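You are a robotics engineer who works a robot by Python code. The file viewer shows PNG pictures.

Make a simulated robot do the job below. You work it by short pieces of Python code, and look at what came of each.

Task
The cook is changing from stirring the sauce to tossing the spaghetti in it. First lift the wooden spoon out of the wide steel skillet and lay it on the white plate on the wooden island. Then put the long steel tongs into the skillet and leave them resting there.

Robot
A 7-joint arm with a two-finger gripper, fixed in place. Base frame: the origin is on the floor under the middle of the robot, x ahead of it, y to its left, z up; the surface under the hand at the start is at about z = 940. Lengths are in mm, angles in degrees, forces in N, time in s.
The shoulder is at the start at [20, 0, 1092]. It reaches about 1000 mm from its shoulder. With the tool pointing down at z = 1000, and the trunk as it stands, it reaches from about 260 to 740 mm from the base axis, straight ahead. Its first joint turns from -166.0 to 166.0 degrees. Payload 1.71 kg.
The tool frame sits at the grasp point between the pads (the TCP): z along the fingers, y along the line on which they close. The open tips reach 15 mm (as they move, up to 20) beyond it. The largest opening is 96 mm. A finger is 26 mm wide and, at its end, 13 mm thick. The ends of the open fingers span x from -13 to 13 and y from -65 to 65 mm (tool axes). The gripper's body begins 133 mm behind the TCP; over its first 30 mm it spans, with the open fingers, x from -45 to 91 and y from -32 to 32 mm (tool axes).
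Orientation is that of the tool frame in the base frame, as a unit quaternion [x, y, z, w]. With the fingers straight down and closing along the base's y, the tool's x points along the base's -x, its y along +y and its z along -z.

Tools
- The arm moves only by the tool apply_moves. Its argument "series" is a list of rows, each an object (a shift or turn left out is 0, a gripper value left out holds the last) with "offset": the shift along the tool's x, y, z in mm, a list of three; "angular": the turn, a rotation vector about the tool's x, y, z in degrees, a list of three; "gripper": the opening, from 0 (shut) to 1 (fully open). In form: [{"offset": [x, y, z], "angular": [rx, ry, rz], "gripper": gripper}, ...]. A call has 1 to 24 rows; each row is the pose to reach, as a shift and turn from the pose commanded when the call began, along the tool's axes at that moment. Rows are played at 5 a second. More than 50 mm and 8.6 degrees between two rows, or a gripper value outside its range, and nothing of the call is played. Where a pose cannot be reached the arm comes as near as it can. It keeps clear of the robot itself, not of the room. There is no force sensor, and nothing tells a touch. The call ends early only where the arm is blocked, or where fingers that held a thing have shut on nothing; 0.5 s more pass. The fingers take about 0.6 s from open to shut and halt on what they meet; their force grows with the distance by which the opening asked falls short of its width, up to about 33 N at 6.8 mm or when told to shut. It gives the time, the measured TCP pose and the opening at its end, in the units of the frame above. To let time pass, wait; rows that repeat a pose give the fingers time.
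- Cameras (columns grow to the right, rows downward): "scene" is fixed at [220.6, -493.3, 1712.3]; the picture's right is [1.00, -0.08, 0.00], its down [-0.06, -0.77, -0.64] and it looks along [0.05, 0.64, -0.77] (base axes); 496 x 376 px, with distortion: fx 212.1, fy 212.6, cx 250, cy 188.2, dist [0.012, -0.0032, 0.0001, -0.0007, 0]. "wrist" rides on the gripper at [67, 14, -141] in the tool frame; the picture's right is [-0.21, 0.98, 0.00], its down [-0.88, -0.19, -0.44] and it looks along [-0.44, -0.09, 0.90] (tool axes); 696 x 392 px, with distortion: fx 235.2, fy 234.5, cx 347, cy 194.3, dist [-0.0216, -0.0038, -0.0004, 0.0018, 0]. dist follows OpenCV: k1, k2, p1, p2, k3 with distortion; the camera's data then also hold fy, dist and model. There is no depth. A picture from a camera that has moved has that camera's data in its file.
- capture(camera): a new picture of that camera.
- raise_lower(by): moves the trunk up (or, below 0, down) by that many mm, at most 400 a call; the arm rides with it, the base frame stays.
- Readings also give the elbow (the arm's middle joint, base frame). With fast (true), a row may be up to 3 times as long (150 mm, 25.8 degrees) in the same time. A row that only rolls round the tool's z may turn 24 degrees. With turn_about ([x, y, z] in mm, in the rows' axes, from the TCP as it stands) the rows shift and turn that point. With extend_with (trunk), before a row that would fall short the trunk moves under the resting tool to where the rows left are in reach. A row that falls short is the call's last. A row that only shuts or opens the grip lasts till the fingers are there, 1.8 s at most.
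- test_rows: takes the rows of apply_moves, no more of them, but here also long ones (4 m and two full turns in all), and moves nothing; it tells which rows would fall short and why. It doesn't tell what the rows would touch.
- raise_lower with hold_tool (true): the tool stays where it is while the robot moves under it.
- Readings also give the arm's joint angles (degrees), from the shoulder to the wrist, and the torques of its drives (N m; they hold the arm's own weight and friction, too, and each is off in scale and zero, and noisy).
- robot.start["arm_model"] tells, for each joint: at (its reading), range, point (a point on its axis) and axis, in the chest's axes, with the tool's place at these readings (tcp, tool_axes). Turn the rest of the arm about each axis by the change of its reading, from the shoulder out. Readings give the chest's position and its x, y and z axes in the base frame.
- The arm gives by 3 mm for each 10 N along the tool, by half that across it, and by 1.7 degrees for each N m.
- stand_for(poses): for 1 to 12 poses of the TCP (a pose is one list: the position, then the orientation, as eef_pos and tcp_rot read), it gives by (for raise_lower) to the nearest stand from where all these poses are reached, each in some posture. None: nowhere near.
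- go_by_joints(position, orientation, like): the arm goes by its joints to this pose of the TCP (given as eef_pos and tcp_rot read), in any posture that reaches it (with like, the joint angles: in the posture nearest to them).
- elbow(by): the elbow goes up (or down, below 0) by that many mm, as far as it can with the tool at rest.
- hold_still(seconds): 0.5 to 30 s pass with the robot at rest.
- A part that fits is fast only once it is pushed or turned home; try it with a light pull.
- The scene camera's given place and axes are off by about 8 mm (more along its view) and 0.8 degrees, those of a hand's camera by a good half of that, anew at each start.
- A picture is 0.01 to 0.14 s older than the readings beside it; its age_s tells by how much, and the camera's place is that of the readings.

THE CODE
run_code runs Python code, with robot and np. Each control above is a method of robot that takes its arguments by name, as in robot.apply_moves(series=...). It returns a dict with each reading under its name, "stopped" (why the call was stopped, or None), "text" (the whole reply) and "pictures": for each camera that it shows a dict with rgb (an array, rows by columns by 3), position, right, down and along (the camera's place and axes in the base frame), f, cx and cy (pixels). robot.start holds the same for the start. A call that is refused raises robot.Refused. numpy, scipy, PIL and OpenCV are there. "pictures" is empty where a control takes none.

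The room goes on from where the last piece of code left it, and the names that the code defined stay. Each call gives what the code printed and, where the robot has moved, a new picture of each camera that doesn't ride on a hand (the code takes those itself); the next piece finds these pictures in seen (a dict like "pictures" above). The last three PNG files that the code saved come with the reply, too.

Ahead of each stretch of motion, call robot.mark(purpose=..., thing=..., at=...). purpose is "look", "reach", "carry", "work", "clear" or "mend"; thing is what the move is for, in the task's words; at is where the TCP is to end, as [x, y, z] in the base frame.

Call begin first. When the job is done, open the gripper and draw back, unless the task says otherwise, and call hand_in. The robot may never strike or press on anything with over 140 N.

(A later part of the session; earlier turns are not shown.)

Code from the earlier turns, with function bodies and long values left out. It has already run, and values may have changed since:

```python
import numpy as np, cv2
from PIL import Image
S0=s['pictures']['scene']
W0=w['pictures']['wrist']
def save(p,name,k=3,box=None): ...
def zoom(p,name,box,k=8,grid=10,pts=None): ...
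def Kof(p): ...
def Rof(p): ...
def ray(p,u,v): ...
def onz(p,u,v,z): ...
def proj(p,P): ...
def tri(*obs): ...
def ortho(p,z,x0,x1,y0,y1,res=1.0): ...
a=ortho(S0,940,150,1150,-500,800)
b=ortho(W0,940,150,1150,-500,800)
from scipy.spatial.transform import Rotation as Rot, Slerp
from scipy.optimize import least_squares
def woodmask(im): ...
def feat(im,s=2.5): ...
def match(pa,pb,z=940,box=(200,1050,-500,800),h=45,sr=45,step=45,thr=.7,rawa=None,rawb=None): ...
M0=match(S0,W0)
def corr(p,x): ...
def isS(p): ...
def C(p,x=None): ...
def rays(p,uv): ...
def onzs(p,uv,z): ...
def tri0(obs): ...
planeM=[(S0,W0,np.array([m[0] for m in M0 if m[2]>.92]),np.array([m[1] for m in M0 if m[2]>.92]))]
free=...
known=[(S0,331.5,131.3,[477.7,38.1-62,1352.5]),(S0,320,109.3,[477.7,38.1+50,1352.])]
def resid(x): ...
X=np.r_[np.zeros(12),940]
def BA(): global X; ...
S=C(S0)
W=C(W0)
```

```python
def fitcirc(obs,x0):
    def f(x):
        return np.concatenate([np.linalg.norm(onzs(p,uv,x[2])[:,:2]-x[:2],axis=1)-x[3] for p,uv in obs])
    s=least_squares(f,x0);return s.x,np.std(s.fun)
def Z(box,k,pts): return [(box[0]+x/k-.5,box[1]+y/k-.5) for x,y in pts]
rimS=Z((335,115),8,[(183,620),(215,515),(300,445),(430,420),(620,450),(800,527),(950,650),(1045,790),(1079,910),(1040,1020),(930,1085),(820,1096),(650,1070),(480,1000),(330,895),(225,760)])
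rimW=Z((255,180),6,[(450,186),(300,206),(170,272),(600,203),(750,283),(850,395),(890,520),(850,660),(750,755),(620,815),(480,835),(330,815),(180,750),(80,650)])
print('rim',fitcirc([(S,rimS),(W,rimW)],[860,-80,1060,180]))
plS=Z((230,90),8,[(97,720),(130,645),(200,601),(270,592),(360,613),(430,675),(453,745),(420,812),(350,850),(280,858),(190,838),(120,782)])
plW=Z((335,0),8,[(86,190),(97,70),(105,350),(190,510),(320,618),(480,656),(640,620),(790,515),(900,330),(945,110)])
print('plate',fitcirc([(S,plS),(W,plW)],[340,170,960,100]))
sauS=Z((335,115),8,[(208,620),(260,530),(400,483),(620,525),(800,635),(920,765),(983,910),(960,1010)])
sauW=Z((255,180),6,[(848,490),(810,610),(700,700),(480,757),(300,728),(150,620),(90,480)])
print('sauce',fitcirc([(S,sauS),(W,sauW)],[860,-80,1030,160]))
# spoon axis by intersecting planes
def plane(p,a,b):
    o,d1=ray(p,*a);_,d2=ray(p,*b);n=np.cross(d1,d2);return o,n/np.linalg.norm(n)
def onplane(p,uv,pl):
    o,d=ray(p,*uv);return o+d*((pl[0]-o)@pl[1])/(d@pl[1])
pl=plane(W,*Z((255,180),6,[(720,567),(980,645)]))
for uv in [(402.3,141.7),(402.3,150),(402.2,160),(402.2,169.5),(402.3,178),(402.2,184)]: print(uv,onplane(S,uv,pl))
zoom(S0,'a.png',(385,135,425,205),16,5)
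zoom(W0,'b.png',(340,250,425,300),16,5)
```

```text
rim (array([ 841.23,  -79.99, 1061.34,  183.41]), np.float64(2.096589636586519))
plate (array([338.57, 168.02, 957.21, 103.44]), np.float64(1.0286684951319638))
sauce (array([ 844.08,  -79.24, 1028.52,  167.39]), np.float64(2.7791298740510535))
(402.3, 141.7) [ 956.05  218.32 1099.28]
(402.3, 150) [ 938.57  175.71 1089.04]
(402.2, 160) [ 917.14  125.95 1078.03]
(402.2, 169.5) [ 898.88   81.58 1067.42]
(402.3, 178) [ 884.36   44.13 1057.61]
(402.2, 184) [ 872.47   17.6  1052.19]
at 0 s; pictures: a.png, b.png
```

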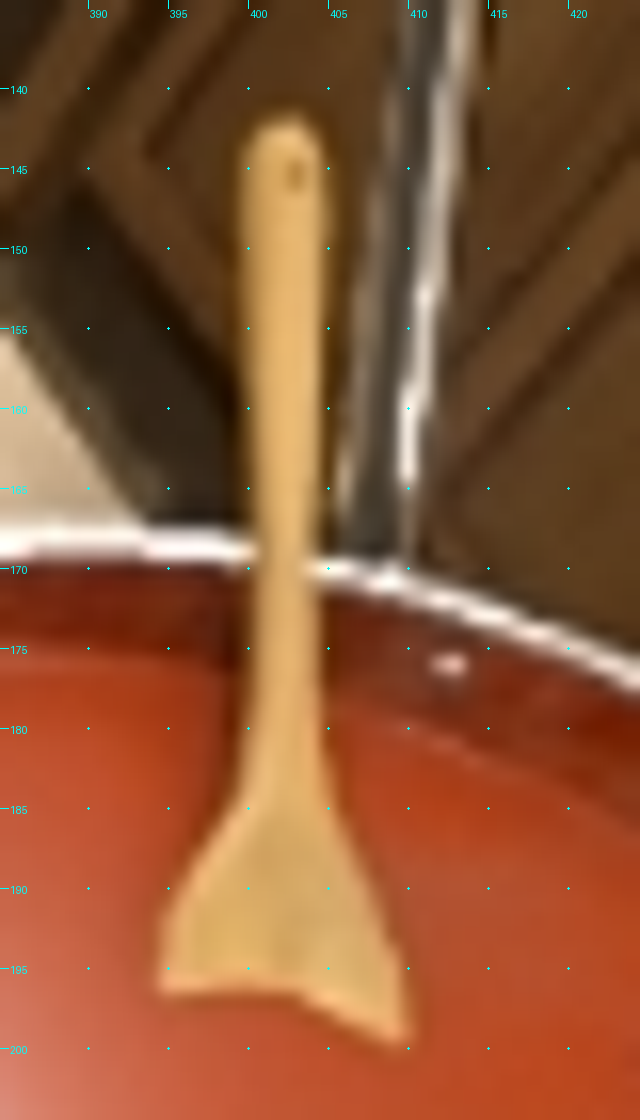

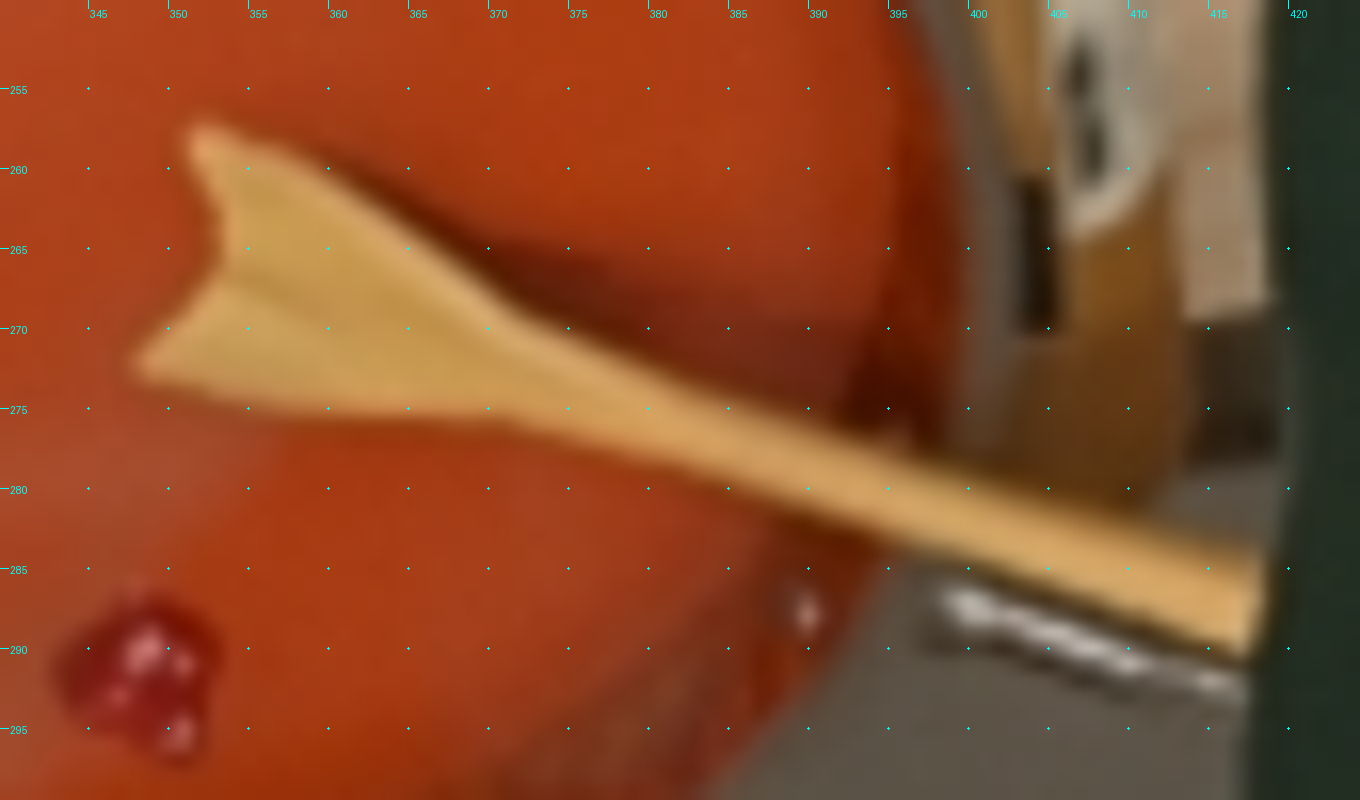

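```python
AM=robot.start['arm_model'];q0=np.array(AM['at']);PT=np.array(AM['point']);AX=np.array(AM['axis']);AX/=np.linalg.norm(AX,axis=1)[:,None];RG=np.array(AM['range'])
CH=np.array(robot.start['chest position']);CA=np.array(robot.start['chest axes']).T
def fk(q,dz=0,pts=False):
    R=np.eye(3);t=np.zeros(3);js=[]
    for i in range(7):
        js.append(CA@(R@PT[i]+t)+CH+[0,0,dz])
        Ri=Rot.from_rotvec(AX[i]*np.radians(q[i]-q0[i])).as_matrix()
        t=t+R@(PT[i]-Ri@PT[i]);R=R@Ri
    p=CA@(R@np.array(AM['tcp'])+t)+CH+[0,0,dz];Rt=CA@R@np.array(AM['tool_axes']).T
    return (p,Rt,np.array(js)) if pts else (p,Rt)
p,R,js=fk(q0,0,True);print(p,R,js)
for e in (2,10,20,30,40):
    q=q0.copy();q[3]=e;_,_,js=fk(q,0,True);print(e,np.linalg.norm(js[5]-js[1]))
def ik(p,R,dz,qs):
    def f(q):
        a,b=fk(q,dz);return np.r_[a-p,np.degrees(Rot.from_matrix(b@R.T).as_rotvec())*4,(q-qs)*.01]
    s=least_squares(f,np.clip(qs,RG[:,0]+.1,RG[:,1]-.1),bounds=(RG[:,0],RG[:,1]));return s.x,np.linalg.norm(s.fun[:6])
def unit(v): v=np.array(v,float);return v/np.linalg.norm(v)
def pose(p,R): return [float(v) for v in list(p)+list(Rot.from_matrix(R).as_quat())]
sa=unit(np.array([956,218.3,1099.3])-[872.5,17.6,1051.5]);sn=unit(np.cross(sa,[0,0,1]));su=np.cross(sn,sa)
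print(sa,sn,su)
def spoonR(roll,pitch):
    r,pp=np.radians([roll,pitch]);z0=-su*np.cos(r)+sn*np.sin(r);z=z0*np.cos(pp)+sa*np.sin(pp);x=-sa*np.cos(pp)+z0*np.sin(pp)
    return np.array([x,np.cross(z,x),z]).T
G=np.array([914.5,119,1076.])
for pitch in (-13,0,10,20,30):
    print(pitch,[(roll,round(np.linalg.norm((G-257*spoonR(roll,pitch)[:,2]-[20,0,0])[:2]))) for roll in (20,25,30,35,40,45)])
for roll,pitch in ((30,10),(35,10),(35,0),(40,0),(30,20),(25,20)):
    print(roll,pitch,robot.stand_for(poses=[pose(G,spoonR(roll,pitch))])['text'])
# widths of handle
def width(p,P,ax,span=22):
    v=unit(P-p['position']);w=unit(np.cross(ax,v));ts=np.arange(-span,span+.1,2)
    uv=proj(p,P+ts[:,None]*w).astype('f4');return cv2.remap(p['rgb'],uv[None,:,0],uv[None,:,1],cv2.INTER_LINEAR)[0]
for s in (-60,-15,0,15,40,70):
    print(s,'S',width(S,G+sa*s,sa)[:,1]);print(s,'W',width(W,G+sa*s,sa)[:,1])
```

```text
[ 455.57   38.31 1373.49] [[-1.    0.    0.02]
 [ 0.    1.   -0.  ]
 [-0.02 -0.   -1.  ]] [[  19.9     0.1   922.44]
 [  19.91    0.1  1091.87]
 [  48.26    1.19 1209.22]
 [ 151.68    7.97 1474.05]
 [ 238.43   16.26 1548.62]
 [ 451.73   38.32 1630.4 ]
 [ 452.77   38.31 1560.47]]
2 741.2447411234472
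10 743.9275537105489
20 742.2230049625969
30 734.9128120155243
40 722.0539164911797
[0.38 0.9  0.21] [ 0.92 -0.38  0.  ] [-0.08 -0.2   0.98]
-13 [(20, 833), (25, 817), (30, 802), (35, 789), (40, 777), (45, 766)]
0 [(20, 800), (25, 783), (30, 768), (35, 753), (40, 740), (45, 728)]
10 [(20, 781), (25, 764), (30, 748), (35, 733), (40, 719), (45, 707)]
20 [(20, 767), (25, 750), (30, 734), (35, 719), (40, 706), (45, 693)]
30 [(20, 759), (25, 743), (30, 728), (35, 714), (40, 701), (45, 689)]
30 10 by: None
35 10 by: None
35 0 by: None
40 0 by: None
30 20 by: None
25 20 by: None
-60 S [ 45  42  41  40  39  40  45  86 138 159 172 171 156 134  88  53  34  31
  34  33  34  36  38]
-60 W [ 44  44  42  37  38  36  38  56  97 137 155 154 141 115  79  52  40  37
  37  36  36  36  37]
-15 S [ 85  64  71  88 127 127  76 103 154 172 182 179 163 142  99  61  42  35
  38  39  40  41  45]
-15 W [ 79  67  65 125 159 123  73  81 136 161 164 156 136 107  80  61  52  53
  52  53  53  54  56]
0 S [ 80  72  86 102  89  77  64 105 163 177 185 182 169 151 108  69  40  29
  34  36  37  37  37]
0 W [ 80  76  79  94 109  76  68  99 149 164 165 157 139 114  94  83  80  80
  76  61  46  36  33]
15 S [ 73  78  95 106  75  58  56 106 172 180 184 181 171 157 119  80  40  19
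  19  24  31  34  36]
15 W [64 66 66 67 68 56 46 52 62 69 68 65 57 55 54 56 57 56 55 58 60 59 57]
40 S [ 77 101 107 104  75  65  77 120 171 177 181 180 171 158 130 100  70  51
  53  52  49  37  24]
40 W [47 47 48 49 48 48 48 47 47 48 48 49 48 48 48 47 47 46 47 48 48 46 46]
70 S [ 92 108  85  65  60  74 102 137 170 177 181 176 167 156 138 119  85  56
  47  43  47  52  57]
70 W [49 49 49 50 48 48 48 48 49 49 48 47 47 48 47 48 48 48 48 48 49 49 48]
at 0 s; pictures: scene
```

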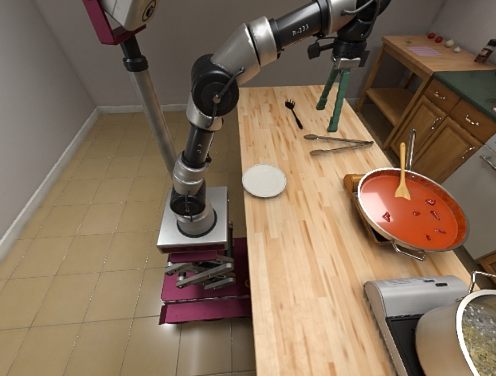

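```python
import time
t=time.time()
FL=np.diag([-1,-1,1.])
for pitch in (0,15,30):
  for roll in (35,40,45,50,60):
    r=robot.stand_for(poses=[pose(G,spoonR(roll,pitch))]);r2=robot.stand_for(poses=[pose(G,spoonR(roll,pitch)@FL)])
    print(roll,pitch,r['text'],r2['text'],round(time.time()-t,1))
print(r)
```

```text
35 0 by: None by: None 0.1
40 0 by: None by: None 0.2
45 0 by: None by: None 0.3
50 0 by: None by: None 0.4
60 0 by: 100.0 by: 100.0 0.5
35 15 by: None by: None 0.6
40 15 by: None by: None 0.7
45 15 by: 100.0 by: 100.0 0.8
50 15 by: 100.0 by: 100.0 0.9
60 15 by: 0.0 by: 0.0 1.0
35 30 by: None by: None 1.1
40 30 by: 100.0 by: 100.0 1.2
45 30 by: 100.0 by: 100.0 1.3
50 30 by: 100.0 by: 100.0 1.4
60 30 by: 0.0 by: 0.0 1.5
{'stopped': None, 'text': 'by: 0.0', 'by': 0.0, 'pictures': {}}
at 0 s; pictures: scene
```

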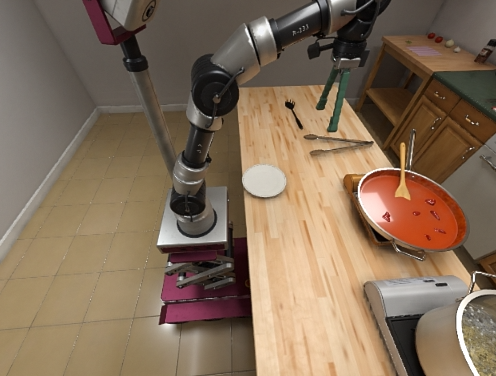

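```python
cur=[np.array(robot.start['eef_pos'],float),Rot.from_quat(robot.start['tcp_rot']).as_matrix()]
def row(p,R,g=None,ref=None):
    p0,R0=ref or cur
    d={'offset':[float(v) for v in R0.T@(np.array(p)-p0)],'angular':[float(v) for v in np.degrees(Rot.from_matrix(R0.T@R).as_rotvec())]}
    if g is not None:d['gripper']=float(g)
    return d
for roll,pitch in ((30,15),(35,15),(40,15),(45,15),(35,25),(40,0),(45,0)):
    print(roll,pitch,robot.test_rows(series=[row(G,spoonR(roll,pitch))])['text'])
```

```text
30 15 would fall short: row 1 (row 1: the arm is stretched; short by 33.0 mm and 5.0 degrees; the last pose is in reach with the trunk moved by 100.0 mm; with extend_with the robot looks for a place from which the rows are in reach)
35 15 every row is in reach
40 15 every row is in reach
45 15 every row is in reach
35 25 every row is in reach
40 0 would fall short: row 1 (row 1: the arm is stretched; short by 38.0 mm and 5.0 degrees; the last pose is in reach with the trunk moved by 100.0 mm; with extend_with the robot looks for a place from which the rows are in reach)
45 0 every row is in reach
at 0 s; pictures: scene
```

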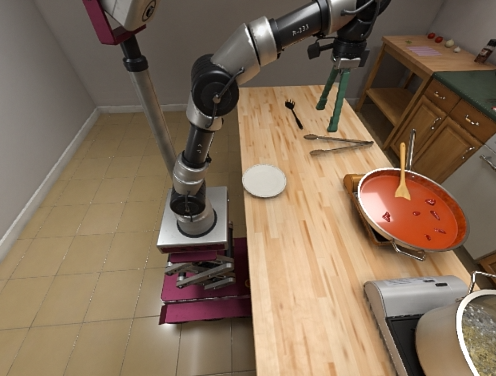

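```python
Tl=Rot.from_rotvec([0,0.0162,0]).as_matrix()
CH=Tl@np.array(robot.start['chest position']);CA=Tl@np.array(robot.start['chest axes']).T
print(fk(q0))
def Rz(a): return Rot.from_euler('z',a,degrees=True).as_matrix()
def tongR(az,tilt):
    t=np.radians(tilt);z=np.array([np.sin(t),0,-np.cos(t)]);x=np.array([np.cos(t),0,np.sin(t)])
    return Rz(az)@np.array([x,np.cross(z,x),z]).T
def about(ax,a): return Rot.from_rotvec(unit(ax)*np.radians(a)).as_matrix()
Rg=spoonR(33,15)
Rp=Rz(23)@about(sn,-9)@spoonR(22,15)
keys=[('start',cur[0],cur[1]),('pre',G-90*Rg[:,2],Rg),('grasp',G-7*Rg[:,2],Rg),('lift',G+[-20,0,90],Rg),('overplate',[338,290,1050],Rp),('plate',[338,290,972],Rp),('up',[350,300,1080],Rp),('pretong',[740,395,1070],tongR(-1,42)),('tong',[800,395,965],tongR(-1,42)),('up',[780,380,1130],tongR(-1,45)),('over',[930,-115,1130],tongR(-25,53)),('in',[930,-115,1050],tongR(-25,53))]
def sim(keys,q,dz):
    for (n0,p0,R0),(n1,p1,R1) in zip(keys,keys[1:]):
        sl=Slerp([0,1],Rot.from_matrix([R0,R1]));em=0
        for t in np.linspace(0,1,9)[1:]:
            q,e=ik(np.array(p0)*(1-t)+np.array(p1)*t,sl(t).as_matrix(),dz,q);em=max(e,em)
        print(n1,q.round(0),round(em,1),'elbow',fk(q,dz,True)[2][3].round())
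    return q
sim(keys,q0,130)
```

```text
(array([ 477.76,   38.31, 1365.93]), array([[-1.,  0., -0.],
       [ 0.,  1., -0.],
       [ 0., -0., -1.]]))
pre [  7.  51.  23.  66. -19.  23. -52.] 0.0 elbow [ 377.  -25. 1440.]
grasp [  3.  65.  23.  47. -20.  28. -55.] 0.0 elbow [ 421.   -2. 1351.]
lift [  3.  58.  24.  49. -19.  33. -54.] 0.0 elbow [ 399.   -5. 1402.]
overplate [-51.  18.  -6. 145.   3. -13. -51.] 0.0 elbow [ 149.  123. 1590.]
plate [-49.  33.  -4. 146.   1. -28. -48.] 0.0 elbow [ 211.  187. 1535.]
up [-53.  14.  -9. 142.   3.  -5. -51.] 0.0 elbow [ 131.  106. 1600.]
pretong [ -42.   56.  -11.   66.  -37.   29. -112.] 0.0 elbow [ 309.  235. 1408.]
tong [ -37.   75.   -8.   44.  -36.   31. -116.] 0.0 elbow [ 361.  233. 1287.]
up [ -38.   55.   -8.   58.  -36.   33. -119.] 0.0 elbow [ 322.  213. 1414.]
over [  -1.   63.   -8.   47.  -34.   24. -129.] 0.0 elbow [ 415.   -2. 1366.]
in [  -3.   69.  -14.   48.  -35.   17. -122.] 0.0 elbow [ 428.   10. 1324.]
at 0 s; pictures: none, as the robot has not moved
```

```python
from scipy.ndimage import gaussian_filter1d
grip=1.0
def plan(wps,v=40,w=7.5,blend=25,n=None):
    # wps: list of (p,R,g); returns a smooth list of poses
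    P=[cur[0]]+[np.array(a[0],float) for a in wps];Rs=[cur[1]]+[a[1] for a in wps];Gs=[grip]
    for a in wps: Gs.append(Gs[-1] if len(a)<3 or a[2] is None else a[2])
    L=[0]
    for i in range(len(wps)):
        L.append(L[-1]+max(np.linalg.norm(P[i+1]-P[i])/v,np.degrees(Rot.from_matrix(Rs[i].T@Rs[i+1]).magnitude())/w,.05))
    L=np.array(L);N=600;ts=np.linspace(0,L[-1],N)
    Q=Slerp(L,Rot.from_matrix(Rs))(ts).as_quat()
    for i in range(1,N):
        if Q[i]@Q[i-1]<0:Q[i]*=-1
    D=np.c_[np.array([np.interp(ts,L,np.array(P)[:,k]) for k in range(3)]).T,Q,np.interp(ts,L,Gs)]
    if len(wps)>1 and blend:
        E=np.r_[2*D[0]-D[:0:-1],D,2*D[-1]-D[-2::-1]];D=gaussian_filter1d(E,min(blend/v/L[-1]*N,N/5),axis=0)[N-1:2*N-1]
    n=n or int(np.ceil(L[-1]+1.5))
    sp=np.ones(n)
    if n>=4: sp[[0,-1]]=.45;sp[[1,-2]]=.85
    u=np.cumsum(sp)/sp.sum()*L[-1]
    D=np.array([np.interp(u,ts,D[:,k]) for k in range(8)]).T
    return [(d[:3],Rot.from_quat(d[3:7]).as_matrix(),float(np.clip(round(d[7],4),0,1))) for d in D]
def test(path): return robot.test_rows(series=[row(*a) for a in path])['text']
def play(path,**kw):
    global grip,last
    r=robot.apply_moves(series=[row(*a) for a in path],**kw);last=r
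    cur[0],cur[1]=path[-1][0],path[-1][1];grip=path[-1][2]
    print(r['text']);print('err',np.array(r['eef_pos'])-cur[0],np.degrees((Rot.from_quat(r['tcp_rot'])*Rot.from_matrix(cur[1]).inv()).as_rotvec()))
    return r
def snap():
    return robot.capture(camera='scene')['pictures']['scene'],robot.capture(camera='wrist')['pictures']['wrist']
pre=G-75*Rg[:,2]
robot.mark(purpose='reach',thing='wooden spoon',at=[float(v) for v in pre])
r=robot.raise_lower(by=130,hold_tool=True);print(r['text'])
path=plan([(pre,Rg,.5)]);tt=test(path);print(len(path),tt)
if tt.startswith('every') and np.linalg.norm(np.array(r['eef_pos'])-cur[0])<6:
    play(path);S1,W1=snap();save(S1,'a.png',3);save(W1,'b.png',2)
```

```text
t: 2.7
eef_pos: [478.3, 38.5, 1363.1]
tcp_rot: [-0.001, 1.0, 0.0, 0.0]
grip_width: 96.0
joint angles: [-2.0, 8.0, 3.7, 86.0, -0.6, 85.2, 5.7]
joint torques: [-0.06, -13.88, -0.22, -8.53, -0.06, 0.17, -0.11]
elbow: [112.3, 4.8, 1613.4]
trunk travel left (down, up): [-300.0, 85.0]
chest position: [20.6, -0.6, 1220.4]
chest axes: [[0.9999, -0.0001, -0.0166], [0.0001, 1.0, 0.0], [0.0166, 0.0, 0.9999]]
13 every row is in reach
t: 6.5
eef_pos: [863.4, 104.4, 1129.1]
tcp_rot: [-0.523, 0.771, -0.111, 0.345]
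grip_width: 46.8
joint angles: [5.7, 52.5, 21.5, 65.1, -18.0, 22.1, -53.1]
joint torques: [-0.6, -27.05, 2.89, -8.93, 0.04, -0.67, -0.16]
elbow: [363.3, -18.5, 1435.5]
joints allow a turn about the tool's z of: [270.0, -140.0]
trunk travel left (down, up): [-300.0, 85.0]
chest position: [20.5, -0.6, 1220.4]
chest axes: [[0.9999, -0.0001, -0.0165], [0.0001, 1.0, 0.0], [0.0165, 0.0, 0.9999]]
err [-2.38 -0.2  -2.07] [-0.19  0.08  0.03]
at 7 s; pictures: scene, a.png, b.png
```

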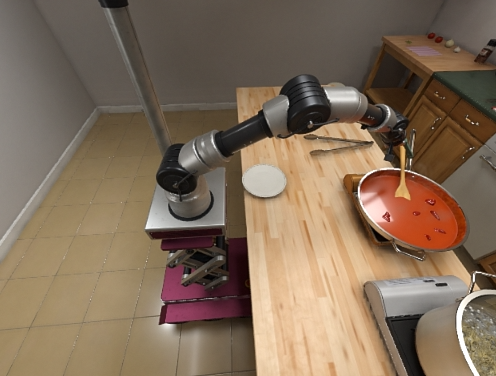

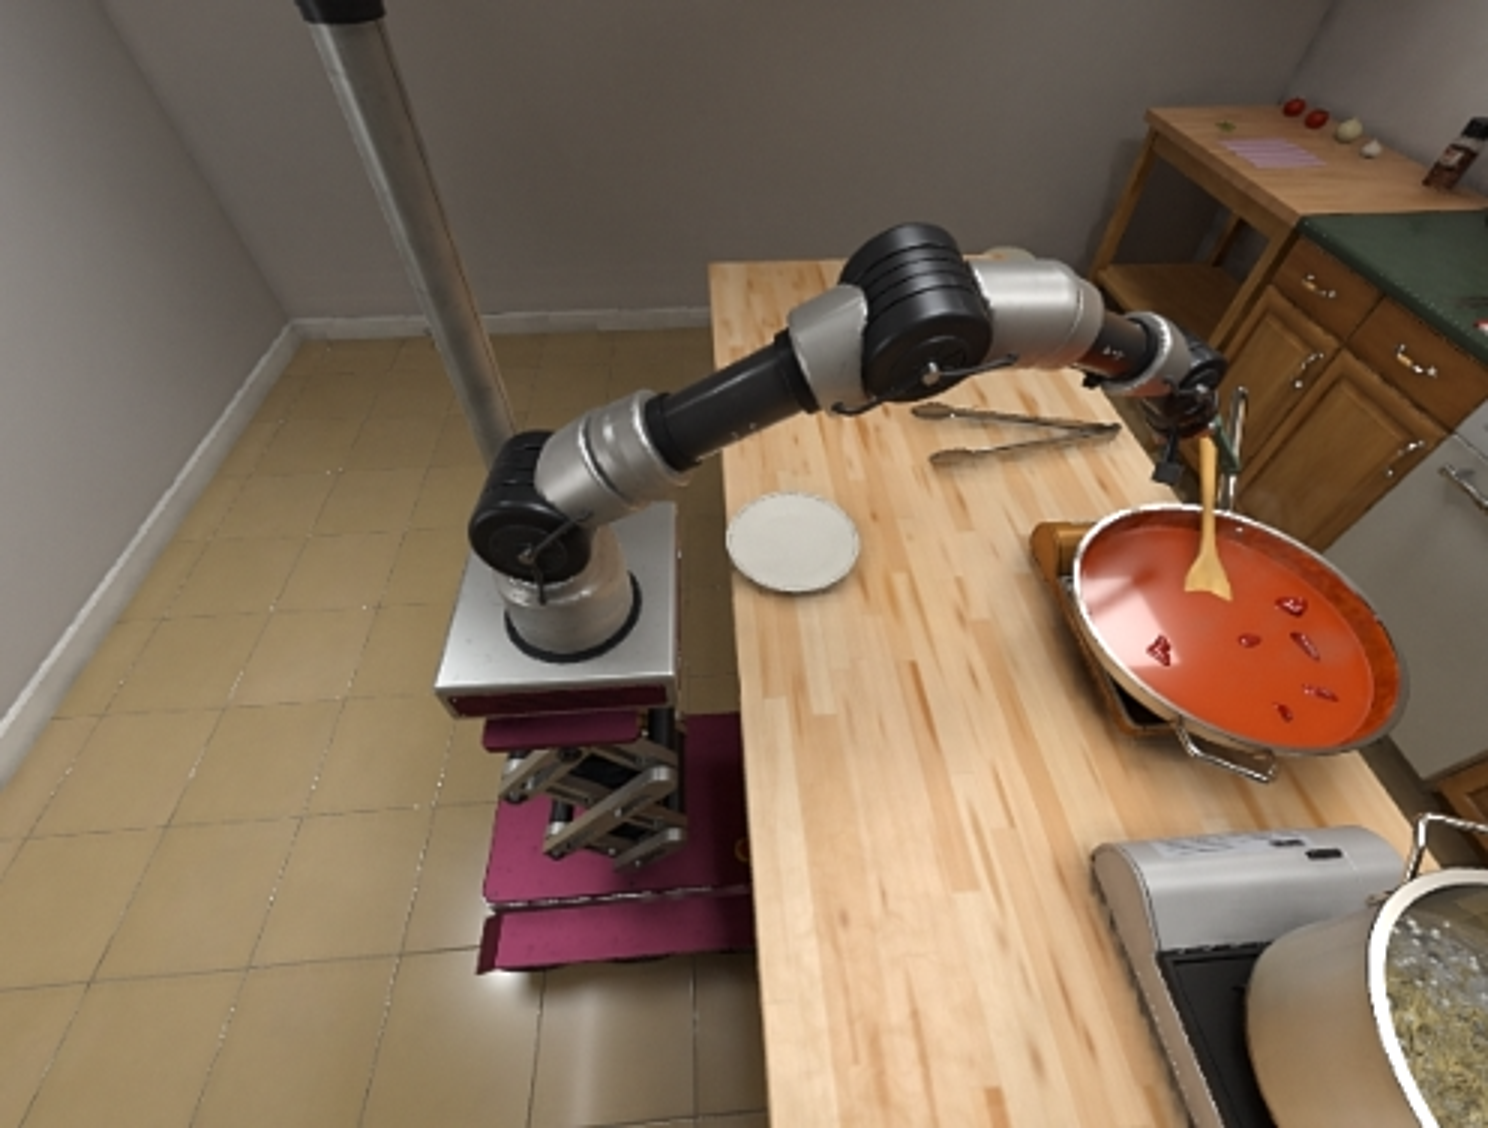

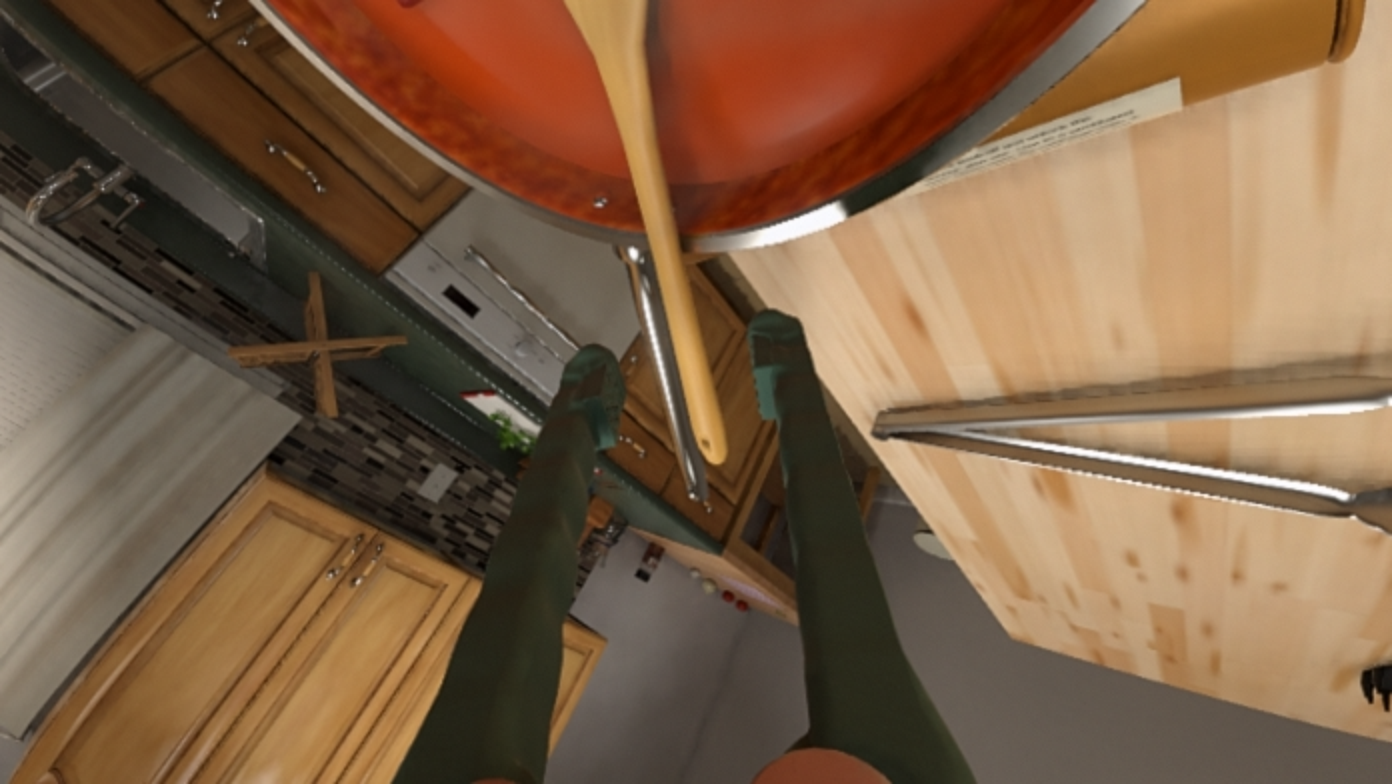

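```python
Wc=C(W1)
zoom(W1,'a.png',(270,70,420,270),6,10,pts=proj(Wc,[G+sa*s for s in (-60,-30,0,30,60,90,110)]+[[944.5,60.7,1046.5],[1062.3,310.9,1095.6]]))
zoom(W1,'b.png',(425,170,696,290),6,10,pts=proj(Wc,[[959.2,391.4,962.6]]))
M1=match(C(W0),Wc,z=X[12],box=(600,1050,100,900),h=30,sr=15,step=30)
for m in M1: print(m[3],m[4],round(m[2],2))
```

```text
[735, 855, np.float64(942.2429574385199)] [ 3.23 -0.02  0.  ] 0.95
[825, 855, np.float64(942.2429574385199)] [ 3.56 -0.42  0.  ] 0.99
[855, 855, np.float64(942.2429574385199)] [ 3.39 -1.43  0.  ] 0.98
[885, 855, np.float64(942.2429574385199)] [ 3.28 -1.1   0.  ] 0.98
[915, 855, np.float64(942.2429574385199)] [ 3.31 -1.04  0.  ] 0.97
[945, 855, np.float64(942.2429574385199)] [ 3.4  -1.05  0.  ] 0.97
[675, 825, np.float64(942.2429574385199)] [ 3.64 -0.42  0.  ] 0.94
[705, 825, np.float64(942.2429574385199)] [3.66 1.71 0.  ] 0.98
[735, 825, np.float64(942.2429574385199)] [ 3.42 -0.36  0.  ] 0.99
[825, 825, np.float64(942.2429574385199)] [ 3.41 -0.97  0.  ] 0.99
[855, 825, np.float64(942.2429574385199)] [ 3.32 -2.12  0.  ] 0.99
[885, 825, np.float64(942.2429574385199)] [ 3.28 -1.95  0.  ] 0.99
[915, 825, np.float64(942.2429574385199)] [ 3.14 -3.23  0.  ] 0.99
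[945, 825, np.float64(942.2429574385199)] [ 3.19 -3.92  0.  ] 0.99
[675, 795, np.float64(942.2429574385199)] [3.83 6.93 0.  ] 0.98
[705, 795, np.float64(942.2429574385199)] [3.7  0.97 0.  ] 0.98
[735, 795, np.float64(942.2429574385199)] [3.54 1.89 0.  ] 0.99
[765, 795, np.float64(942.2429574385199)] [3.48 0.65 0.  ] 0.99
[795, 795, np.float64(942.2429574385199)] [3.5  0.01 0.  ] 1.0
[825, 795, np.float64(942.2429574385199)] [ 3.49 -0.91  0.  ] 0.99
[855, 795, np.float64(942.2429574385199)] [ 3.39 -1.31  0.  ] 0.99
[885, 795, np.float64(942.2429574385199)] [ 3.37 -2.65  0.  ] 0.99
[915, 795, np.float64(942.2429574385199)] [ 3.25 -2.3   0.  ] 1.0
[945, 795, np.float64(942.2429574385199)] [ 3.36 -1.37  0.  ] 0.99
[675, 765, np.float64(942.2429574385199)] [3.47 3.63 0.  ] 0.99
[705, 765, np.float64(942.2429574385199)] [3.79 0.93 0.  ] 0.98
[735, 765, np.float64(942.2429574385199)] [3.45 0.1  0.  ] 0.99
[765, 765, np.float64(942.2429574385199)] [3.39 0.08 0.  ] 0.99
[795, 765, np.float64(942.2429574385199)] [ 3.54 -0.24  0.  ] 0.99
[825, 765, np.float64(942.2429574385199)] [ 3.55 -0.35  0.  ] 0.99
[855, 765, np.float64(942.2429574385199)] [3.47 0.25 0.  ] 0.99
[885, 765, np.float64(942.2429574385199)] [ 3.54 -0.09  0.  ] 0.99
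[915, 765, np.float64(942.2429574385199)] [3.69 2.67 0.  ] 1.0
[945, 765, np.float64(942.2429574385199)] [3.58 0.71 0.  ] 0.99
[675, 735, np.float64(942.2429574385199)] [3.4  3.25 0.  ] 0.99
[705, 735, np.float64(942.2429574385199)] [ 4.05 -0.13  0.  ] 0.97
[735, 735, np.float64(942.2429574385199)] [ 3.94 -0.66  0.  ] 0.97
[765, 735, np.float64(942.2429574385199)] [ 3.6  -0.48  0.  ] 0.97
[795, 735, np.float64(942.2429574385199)] [ 3.7  -0.36  0.  ] 0.98
[825, 735, np.float64(942.2429574385199)] [ 3.67 -0.1   0.  ] 0.99
[855, 735, np.float64(942.2429574385199)] [ 3.58 -0.    0.  ] 0.99
[885, 735, np.float64(942.2429574385199)] [ 3.72 -0.12  0.  ] 0.99
[915, 735, np.float64(942.2429574385199)] [3.72 0.71 0.  ] 0.99
[945, 735, np.float64(942.2429574385199)] [3.53 0.26 0.  ] 0.99
[675, 705, np.float64(942.2429574385199)] [3.41 0.85 0.  ] 0.98
[705, 705, np.float64(942.2429574385199)] [3.7  0.64 0.  ] 0.97
[735, 705, np.float64(942.2429574385199)] [3.76 0.32 0.  ] 0.97
[765, 705, np.float64(942.2429574385199)] [3.9  0.48 0.  ] 0.99
[795, 705, np.float64(942.2429574385199)] [3.8  0.35 0.  ] 0.99
[825, 705, np.float64(942.2429574385199)] [ 3.7  -0.09  0.  ] 0.99
[855, 705, np.float64(942.2429574385199)] [ 3.71 -0.98  0.  ] 1.0
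[885, 705, np.float64(942.2429574385199)] [3.94 0.18 0.  ] 0.99
[915, 705, np.float64(942.2429574385199)] [3.95 0.5  0.  ] 0.99
[945, 705, np.float64(942.2429574385199)] [3.42 1.54 0.  ] 0.99
[675, 675, np.float64(942.2429574385199)] [4.17 1.02 0.  ] 0.97
[705, 675, np.float64(942.2429574385199)] [3.77 1.29 0.  ] 1.0
[735, 675, np.float64(942.2429574385199)] [3.83 0.51 0.  ] 1.0
[765, 675, np.float64(942.2429574385199)] [3.88 0.45 0.  ] 1.0
[795, 675, np.float64(942.2429574385199)] [3.83 0.49 0.  ] 0.99
[825, 675, np.float64(942.2429574385199)] [3.8  0.47 0.  ] 1.0
[855, 675, np.float64(942.2429574385199)] [ 3.88 -0.78  0.  ] 1.0
[885, 675, np.float64(942.2429574385199)] [3.85 0.84 0.  ] 0.98
[915, 675, np.float64(942.2429574385199)] [ 4.   -1.06  0.  ] 1.0
[945, 675, np.float64(942.2429574385199)] [ 3.81 -0.22  0.  ] 0.99
[675, 645, np.float64(942.2429574385199)] [4.6  1.95 0.  ] 0.95
[705, 645, np.float64(942.2429574385199)] [3.85 1.12 0.  ] 1.0
[735, 645, np.float64(942.2429574385199)] [3.88 0.61 0.  ] 1.0
[765, 645, np.float64(942.2429574385199)] [3.91 0.43 0.  ] 1.0
[795, 645, np.float64(942.2429574385199)] [3.88 0.43 0.  ] 1.0
[825, 645, np.float64(942.2429574385199)] [3.83 0.39 0.  ] 1.0
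[855, 645, np.float64(942.2429574385199)] [ 3.96 -0.49  0.  ] 0.99
[885, 645, np.float64(942.2429574385199)] [3.97 1.54 0.  ] 0.98
[915, 645, np.float64(942.2429574385199)] [ 4.14 -0.75  0.  ] 1.0
[945, 645, np.float64(942.2429574385199)] [ 4.07 -0.5   0.  ] 1.0
[675, 615, np.float64(942.2429574385199)] [5.2  6.38 0.  ] 0.92
[705, 615, np.float64(942.2429574385199)] [3.91 1.38 0.  ] 1.0
[735, 615, np.float64(942.2429574385199)] [3.93 0.7  0.  ] 1.0
[765, 615, np.float64(942.2429574385199)] [4.02 0.58 0.  ] 1.0
[795, 615, np.float64(942.2429574385199)] [3.94 0.72 0.  ] 1.0
[825, 615, np.float64(942.2429574385199)] [3.94 0.63 0.  ] 1.0
[855, 615, np.float64(942.2429574385199)] [3.98 1.22 0.  ] 0.99
[885, 615, np.float64(942.2429574385199)] [ 4.24 -0.43  0.  ] 0.98
[915, 615, np.float64(942.2429574385199)] [4.24 1.24 0.  ] 1.0
[945, 615, np.float64(942.2429574385199)] [4.12 0.07 0.  ] 1.0
[705, 585, np.float64(942.2429574385199)] [3.92 1.57 0.  ] 0.99
[735, 585, np.float64(942.2429574385199)] [4.12 0.45 0.  ] 0.99
[765, 585, np.float64(942.2429574385199)] [4.19 1.15 0.  ] 0.99
[795, 585, np.float64(942.2429574385199)] [4.31 0.28 0.  ] 0.96
[825, 585, np.float64(942.2429574385199)] [4.27 0.35 0.  ] 0.99
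[855, 585, np.float64(942.2429574385199)] [4.27 1.21 0.  ] 0.99
[885, 585, np.float64(942.2429574385199)] [4.47 1.08 0.  ] 0.98
[915, 585, np.float64(942.2429574385199)] [ 4.31 -0.51  0.  ] 1.0
[945, 585, np.float64(942.2429574385199)] [ 4.11 -0.67  0.  ] 1.0
[705, 555, np.float64(942.2429574385199)] [4.08 4.05 0.  ] 0.94
[735, 555, np.float64(942.2429574385199)] [4.21 0.91 0.  ] 0.99
[765, 555, np.float64(942.2429574385199)] [4.12 1.82 0.  ] 1.0
[795, 555, np.float64(942.2429574385199)] [ 4.18 -0.46  0.  ] 0.97
[825, 555, np.float64(942.2429574385199)] [4.41 1.36 0.  ] 0.99
[855, 555, np.float64(942.2429574385199)] [4.43 1.46 0.  ] 0.99
[885, 555, np.float64(942.2429574385199)] [ 4.67 -0.33  0.  ] 0.99
[915, 555, np.float64(942.2429574385199)] [4.47 3.52 0.  ] 0.99
[945, 555, np.float64(942.2429574385199)] [4.24 0.13 0.  ] 0.99
[735, 525, np.float64(942.2429574385199)] [4.08 9.86 0.  ] 0.89
[765, 525, np.float64(942.2429574385199)] [4.17 4.59 0.  ] 0.96
[795, 525, np.float64(942.2429574385199)] [4.23 2.48 0.  ] 0.97
[825, 525, np.float64(942.2429574385199)] [4.44 0.6  0.  ] 0.99
[855, 525, np.float64(942.2429574385199)] [4.41 0.77 0.  ] 0.99
[885, 525, np.float64(942.2429574385199)] [4.52 0.   0.  ] 0.98
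[915, 525, np.float64(942.2429574385199)] [4.59 2.38 0.  ] 0.98
[945, 525, np.float64(942.2429574385199)] [4.28 0.21 0.  ] 0.99
[855, 495, np.float64(942.2429574385199)] [4.9  9.44 0.  ] 0.97
[885, 495, np.float64(942.2429574385199)] [4.83 5.35 0.  ] 0.97
[915, 495, np.float64(942.2429574385199)] [4.64 3.26 0.  ] 0.98
[945, 495, np.float64(942.2429574385199)] [4.45 2.2  0.  ] 0.99
[855, 315, np.float64(942.2429574385199)] [ 5.2  -2.15  0.  ] 0.9
[885, 315, np.float64(942.2429574385199)] [5.56 0.33 0.  ] 0.87
at 7 s; pictures: a.png, b.png
```

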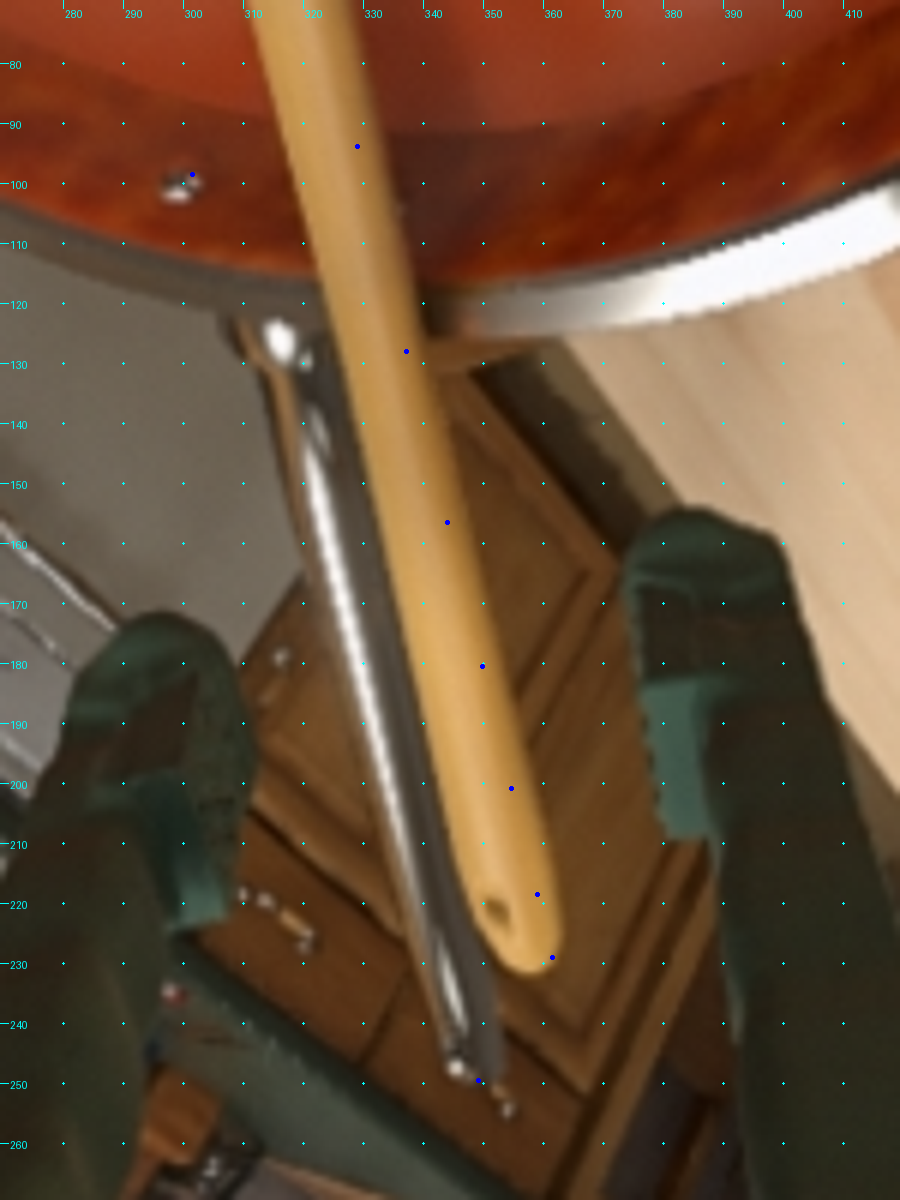

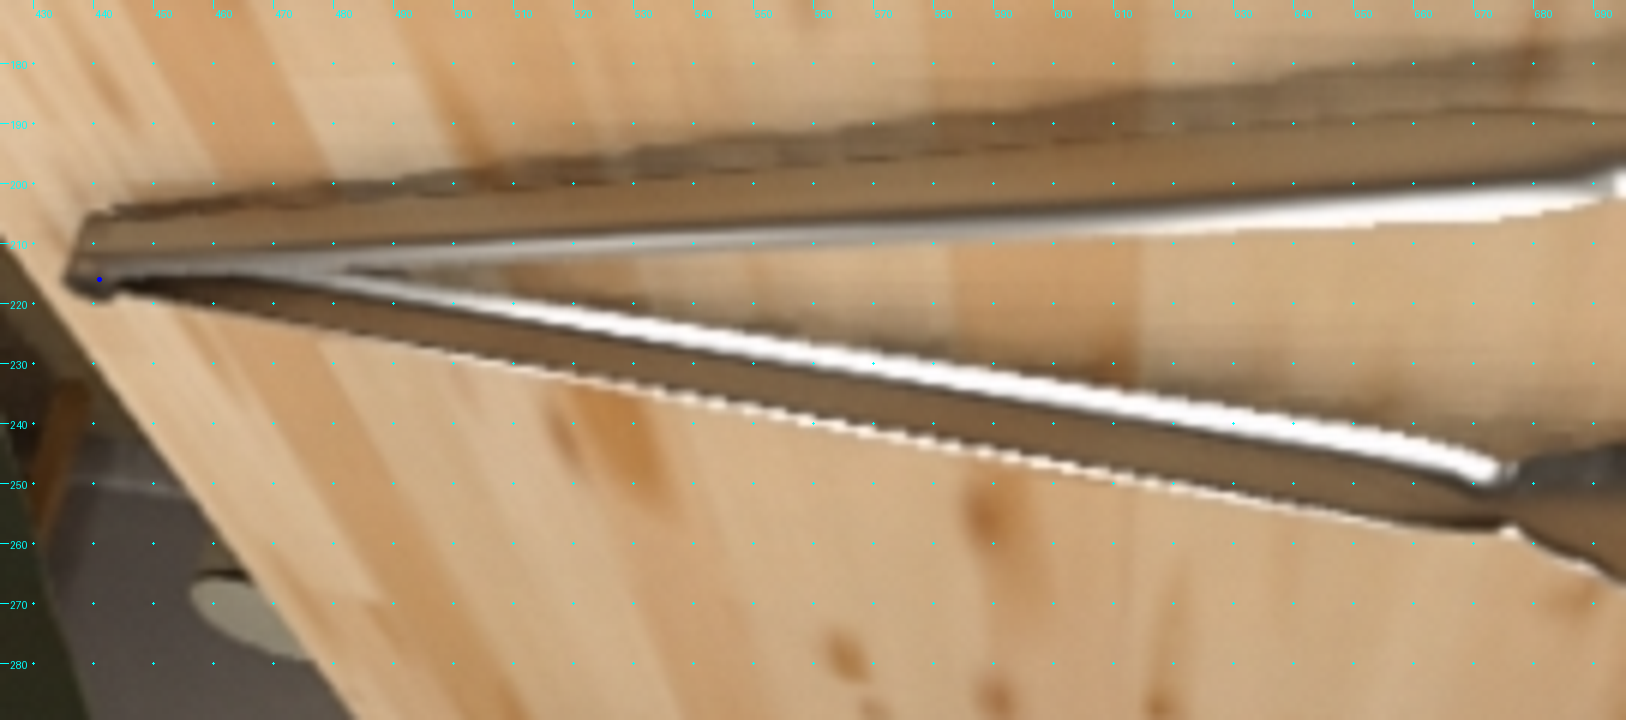

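```python
mm=[m for m in M1 if m[2]>.985][::2]+M1[-2:]
planeM.append((W0,W1,np.array([m[0] for m in mm]),np.array([m[1] for m in mm])))
free[5].append((W1,299.5,101));free.append([(S0,403,145.4),(W1,352.3,221.3)])
free.append([(S0,413,129),(W0,487.5,319),(W1,353,253)]) if False else None
BA();S=C(S0);W=C(W0);Wc=C(W1)
for obs in free: print(tri(*[(C(p),u,v) for p,u,v in obs]))
rimW1=[(125,0),(175,49.5),(235,93),(270,110.5),(300,120.5),(350,125.5),(380,122),(410,113),(500,64),(572,0)]
rim,e=fitcirc([(S,rimS),(W,rimW),(Wc,rimW1[3:8])],[860,-80,1060,180]);print('rim',rim,e)
plate,e=fitcirc([(S,plS),(W,plW)],[340,170,960,100]);print('plate',plate,e)
print('sauce',fitcirc([(S,sauS),(W,sauW),(Wc,[(300,85.5),(345,91.5),(380,88)])],[860,-80,1030,160]))
pl1=plane(Wc,(326.3,100),(351,200))
for uv in [(402.3,141.7),(402.3,150),(402.2,160),(402.2,169.5),(402.3,178),(402.2,184)]: print('S',onplane(S,uv,pl1))
for uv in [(380,275.9),(390,279.2),(400,282.2),(415,286.8)]: print('W',onplane(W,uv,pl1))
pl=plane(W,(380,275.9),(415,286.8))
for uv in [(402.3,141.7),(402.3,150),(402.2,160),(402.2,169.5),(402.3,178),(402.2,184)]: print('SW',onplane(S,uv,pl))
print('rim cross',onz(Wc,333,124.7,rim[2]),onz(Wc,333,124.7,rim[2]+6))
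circ=lambda c,n=120:[[c[0]+c[3]*np.cos(a),c[1]+c[3]*np.sin(a),c[2]] for a in np.linspace(0,6.283,n)]
zoom(W1,'a.png',(100,0,600,270),3,0,pts=proj(Wc,circ(rim)[:62]))
```

```text
[ -1.4    3.97  15.7   -0.51   0.22  -0.39   4.36   0.59  -1.37  -0.52
  -0.07  -0.3  939.88] 
sd [1.52 1.51 2.71 0.07 0.08 0.16 1.64 0.94 1.68 0.1  0.06 0.12 1.9 ] rms 1.2063389756966088 [ 0.07  0.56 -0.48 -0.01]
(array([ 833.8,  -21.5, 1028.6]), [0.2, 0.2])
(array([ 886.4,  -41.7, 1027.9]), [0.5, 0.5])
(array([ 875.9, -101.7, 1026.9]), [0.3, 0.3])
(array([ 960.3,  -55.4, 1028.8]), [0.8, 0.8])
(array([ 858.9, -198.7, 1029.2]), [0.6, 0.6])
(array([ 948.5,   64. , 1045.1]), [0.3, 0.1, 0.3])
(array([962.7, 395.9, 960.4]), [0.4, 0.4])
(array([ 938.9,  188.3, 1106.3]), [0.4, 0.4])
rim [ 844.77  -77.79 1060.62  184.38] 1.90647718077291
plate [339.94 170.3  954.12 103.79] 0.9943661016470923
sauce (array([ 848.19,  -76.65, 1027.06,  168.64]), np.float64(2.7115616655657275))
S [ 954.22  217.15 1102.27]
S [ 938.53  176.13 1090.7 ]
S [ 918.74  127.68 1078.39]
S [ 902.16   84.54 1066.3 ]
S [ 889.31   48.21 1054.92]
S [ 878.01   21.95 1048.88]
W [ 874.27   43.8  1068.16]
W [ 879.55   67.03 1078.62]
W [ 891.64   90.26 1081.7 ]
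W [ 906.94  124.73 1089.13]
SW [ 951.15  214.21 1104.76]
SW [ 935.26  173.12 1093.46]
SW [ 915.63  124.94 1081.15]
SW [ 898.88   81.79 1069.34]
SW [ 885.59   45.24 1058.49]
SW [ 874.54   19.28 1052.3 ]
rim cross [ 912.08   93.1  1060.62] [ 904.73   90.22 1066.62]
at 7 s; pictures: a.png
```

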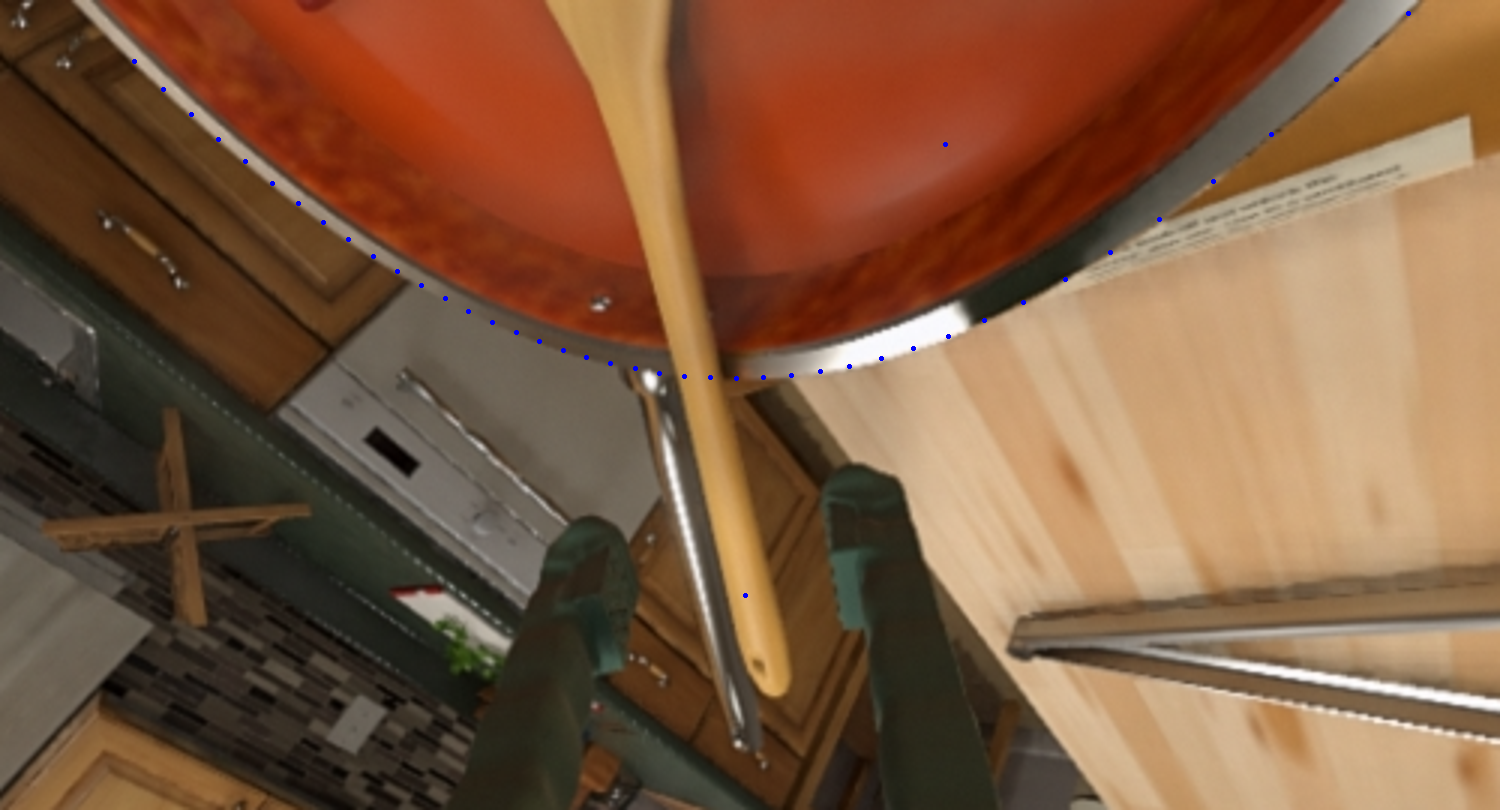

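```python
def sync(r):
    cur[0]=np.array(r['eef_pos'],float)
sync(last)
G=np.array([917.5,124.5,1077.5]);sa=unit(np.array([954,217,1103])-[889,48.5,1055.5]);sn=unit(np.cross(sa,[0,0,1]));su=np.cross(sn,sa)
Rg=spoonR(33,14);Pg=G-7*Rg[:,2]
def fingerpts(p,R,w):
    L=[[x,s*(w/2+y),z] for x in (-13,0,13) for s in(-1,1) for y in (0,8,17) for z in np.arange(-120,21,5)]
    return p+np.array(L)@R.T
from scipy.spatial.distance import cdist
F=fingerpts(Pg,Rg,38)
print('rim clear',cdist(F,circ(rim,720)).min(),'pan handle axis',cdist(F,np.linspace([937,85,1052],[1066,314,1100],100)).min())
path=plan([(Pg,Rg,.4)],v=22);tt=test(path);print(len(path),tt,Pg)
if tt.startswith('every'):
    robot.mark(purpose='reach',thing='wooden spoon',at=[float(v) for v in Pg])
    play(path);S2,W2=snap();zoom(W2,'b.png',(200,0,500,300),4,0,pts=proj(C(W2),[G+sa*s for s in (-60,-30,0,30,60,90,103)]));zoom(S2,'a.png',(355,115,455,215),10)
```

```text
rim clear 20.463035201028475 pan handle axis 19.70135465498919
5 every row is in reach [ 912.94  122.95 1082.58]
t: 8.0
eef_pos: [915.0, 123.0, 1084.9]
tcp_rot: [-0.523, 0.769, -0.096, 0.354]
grip_width: 37.8
joint angles: [3.2, 65.6, 24.3, 45.7, -17.7, 28.3, -57.5]
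joint torques: [-0.35, -29.74, 3.05, -8.39, -0.09, -0.79, -0.03]
elbow: [398.3, -5.0, 1354.9]
joints allow a turn about the tool's z of: [260.0, -120.0]
trunk travel left (down, up): [-300.0, 85.0]
chest position: [20.8, -0.8, 1220.4]
chest axes: [[0.9999, -0.0001, -0.0168], [0.0001, 1.0, 0.0002], [0.0168, -0.0002, 0.9999]]
err [2.06 0.05 2.32] [ 0.21  0.54 -0.09]
at 8 s; pictures: scene, b.png, a.png
```

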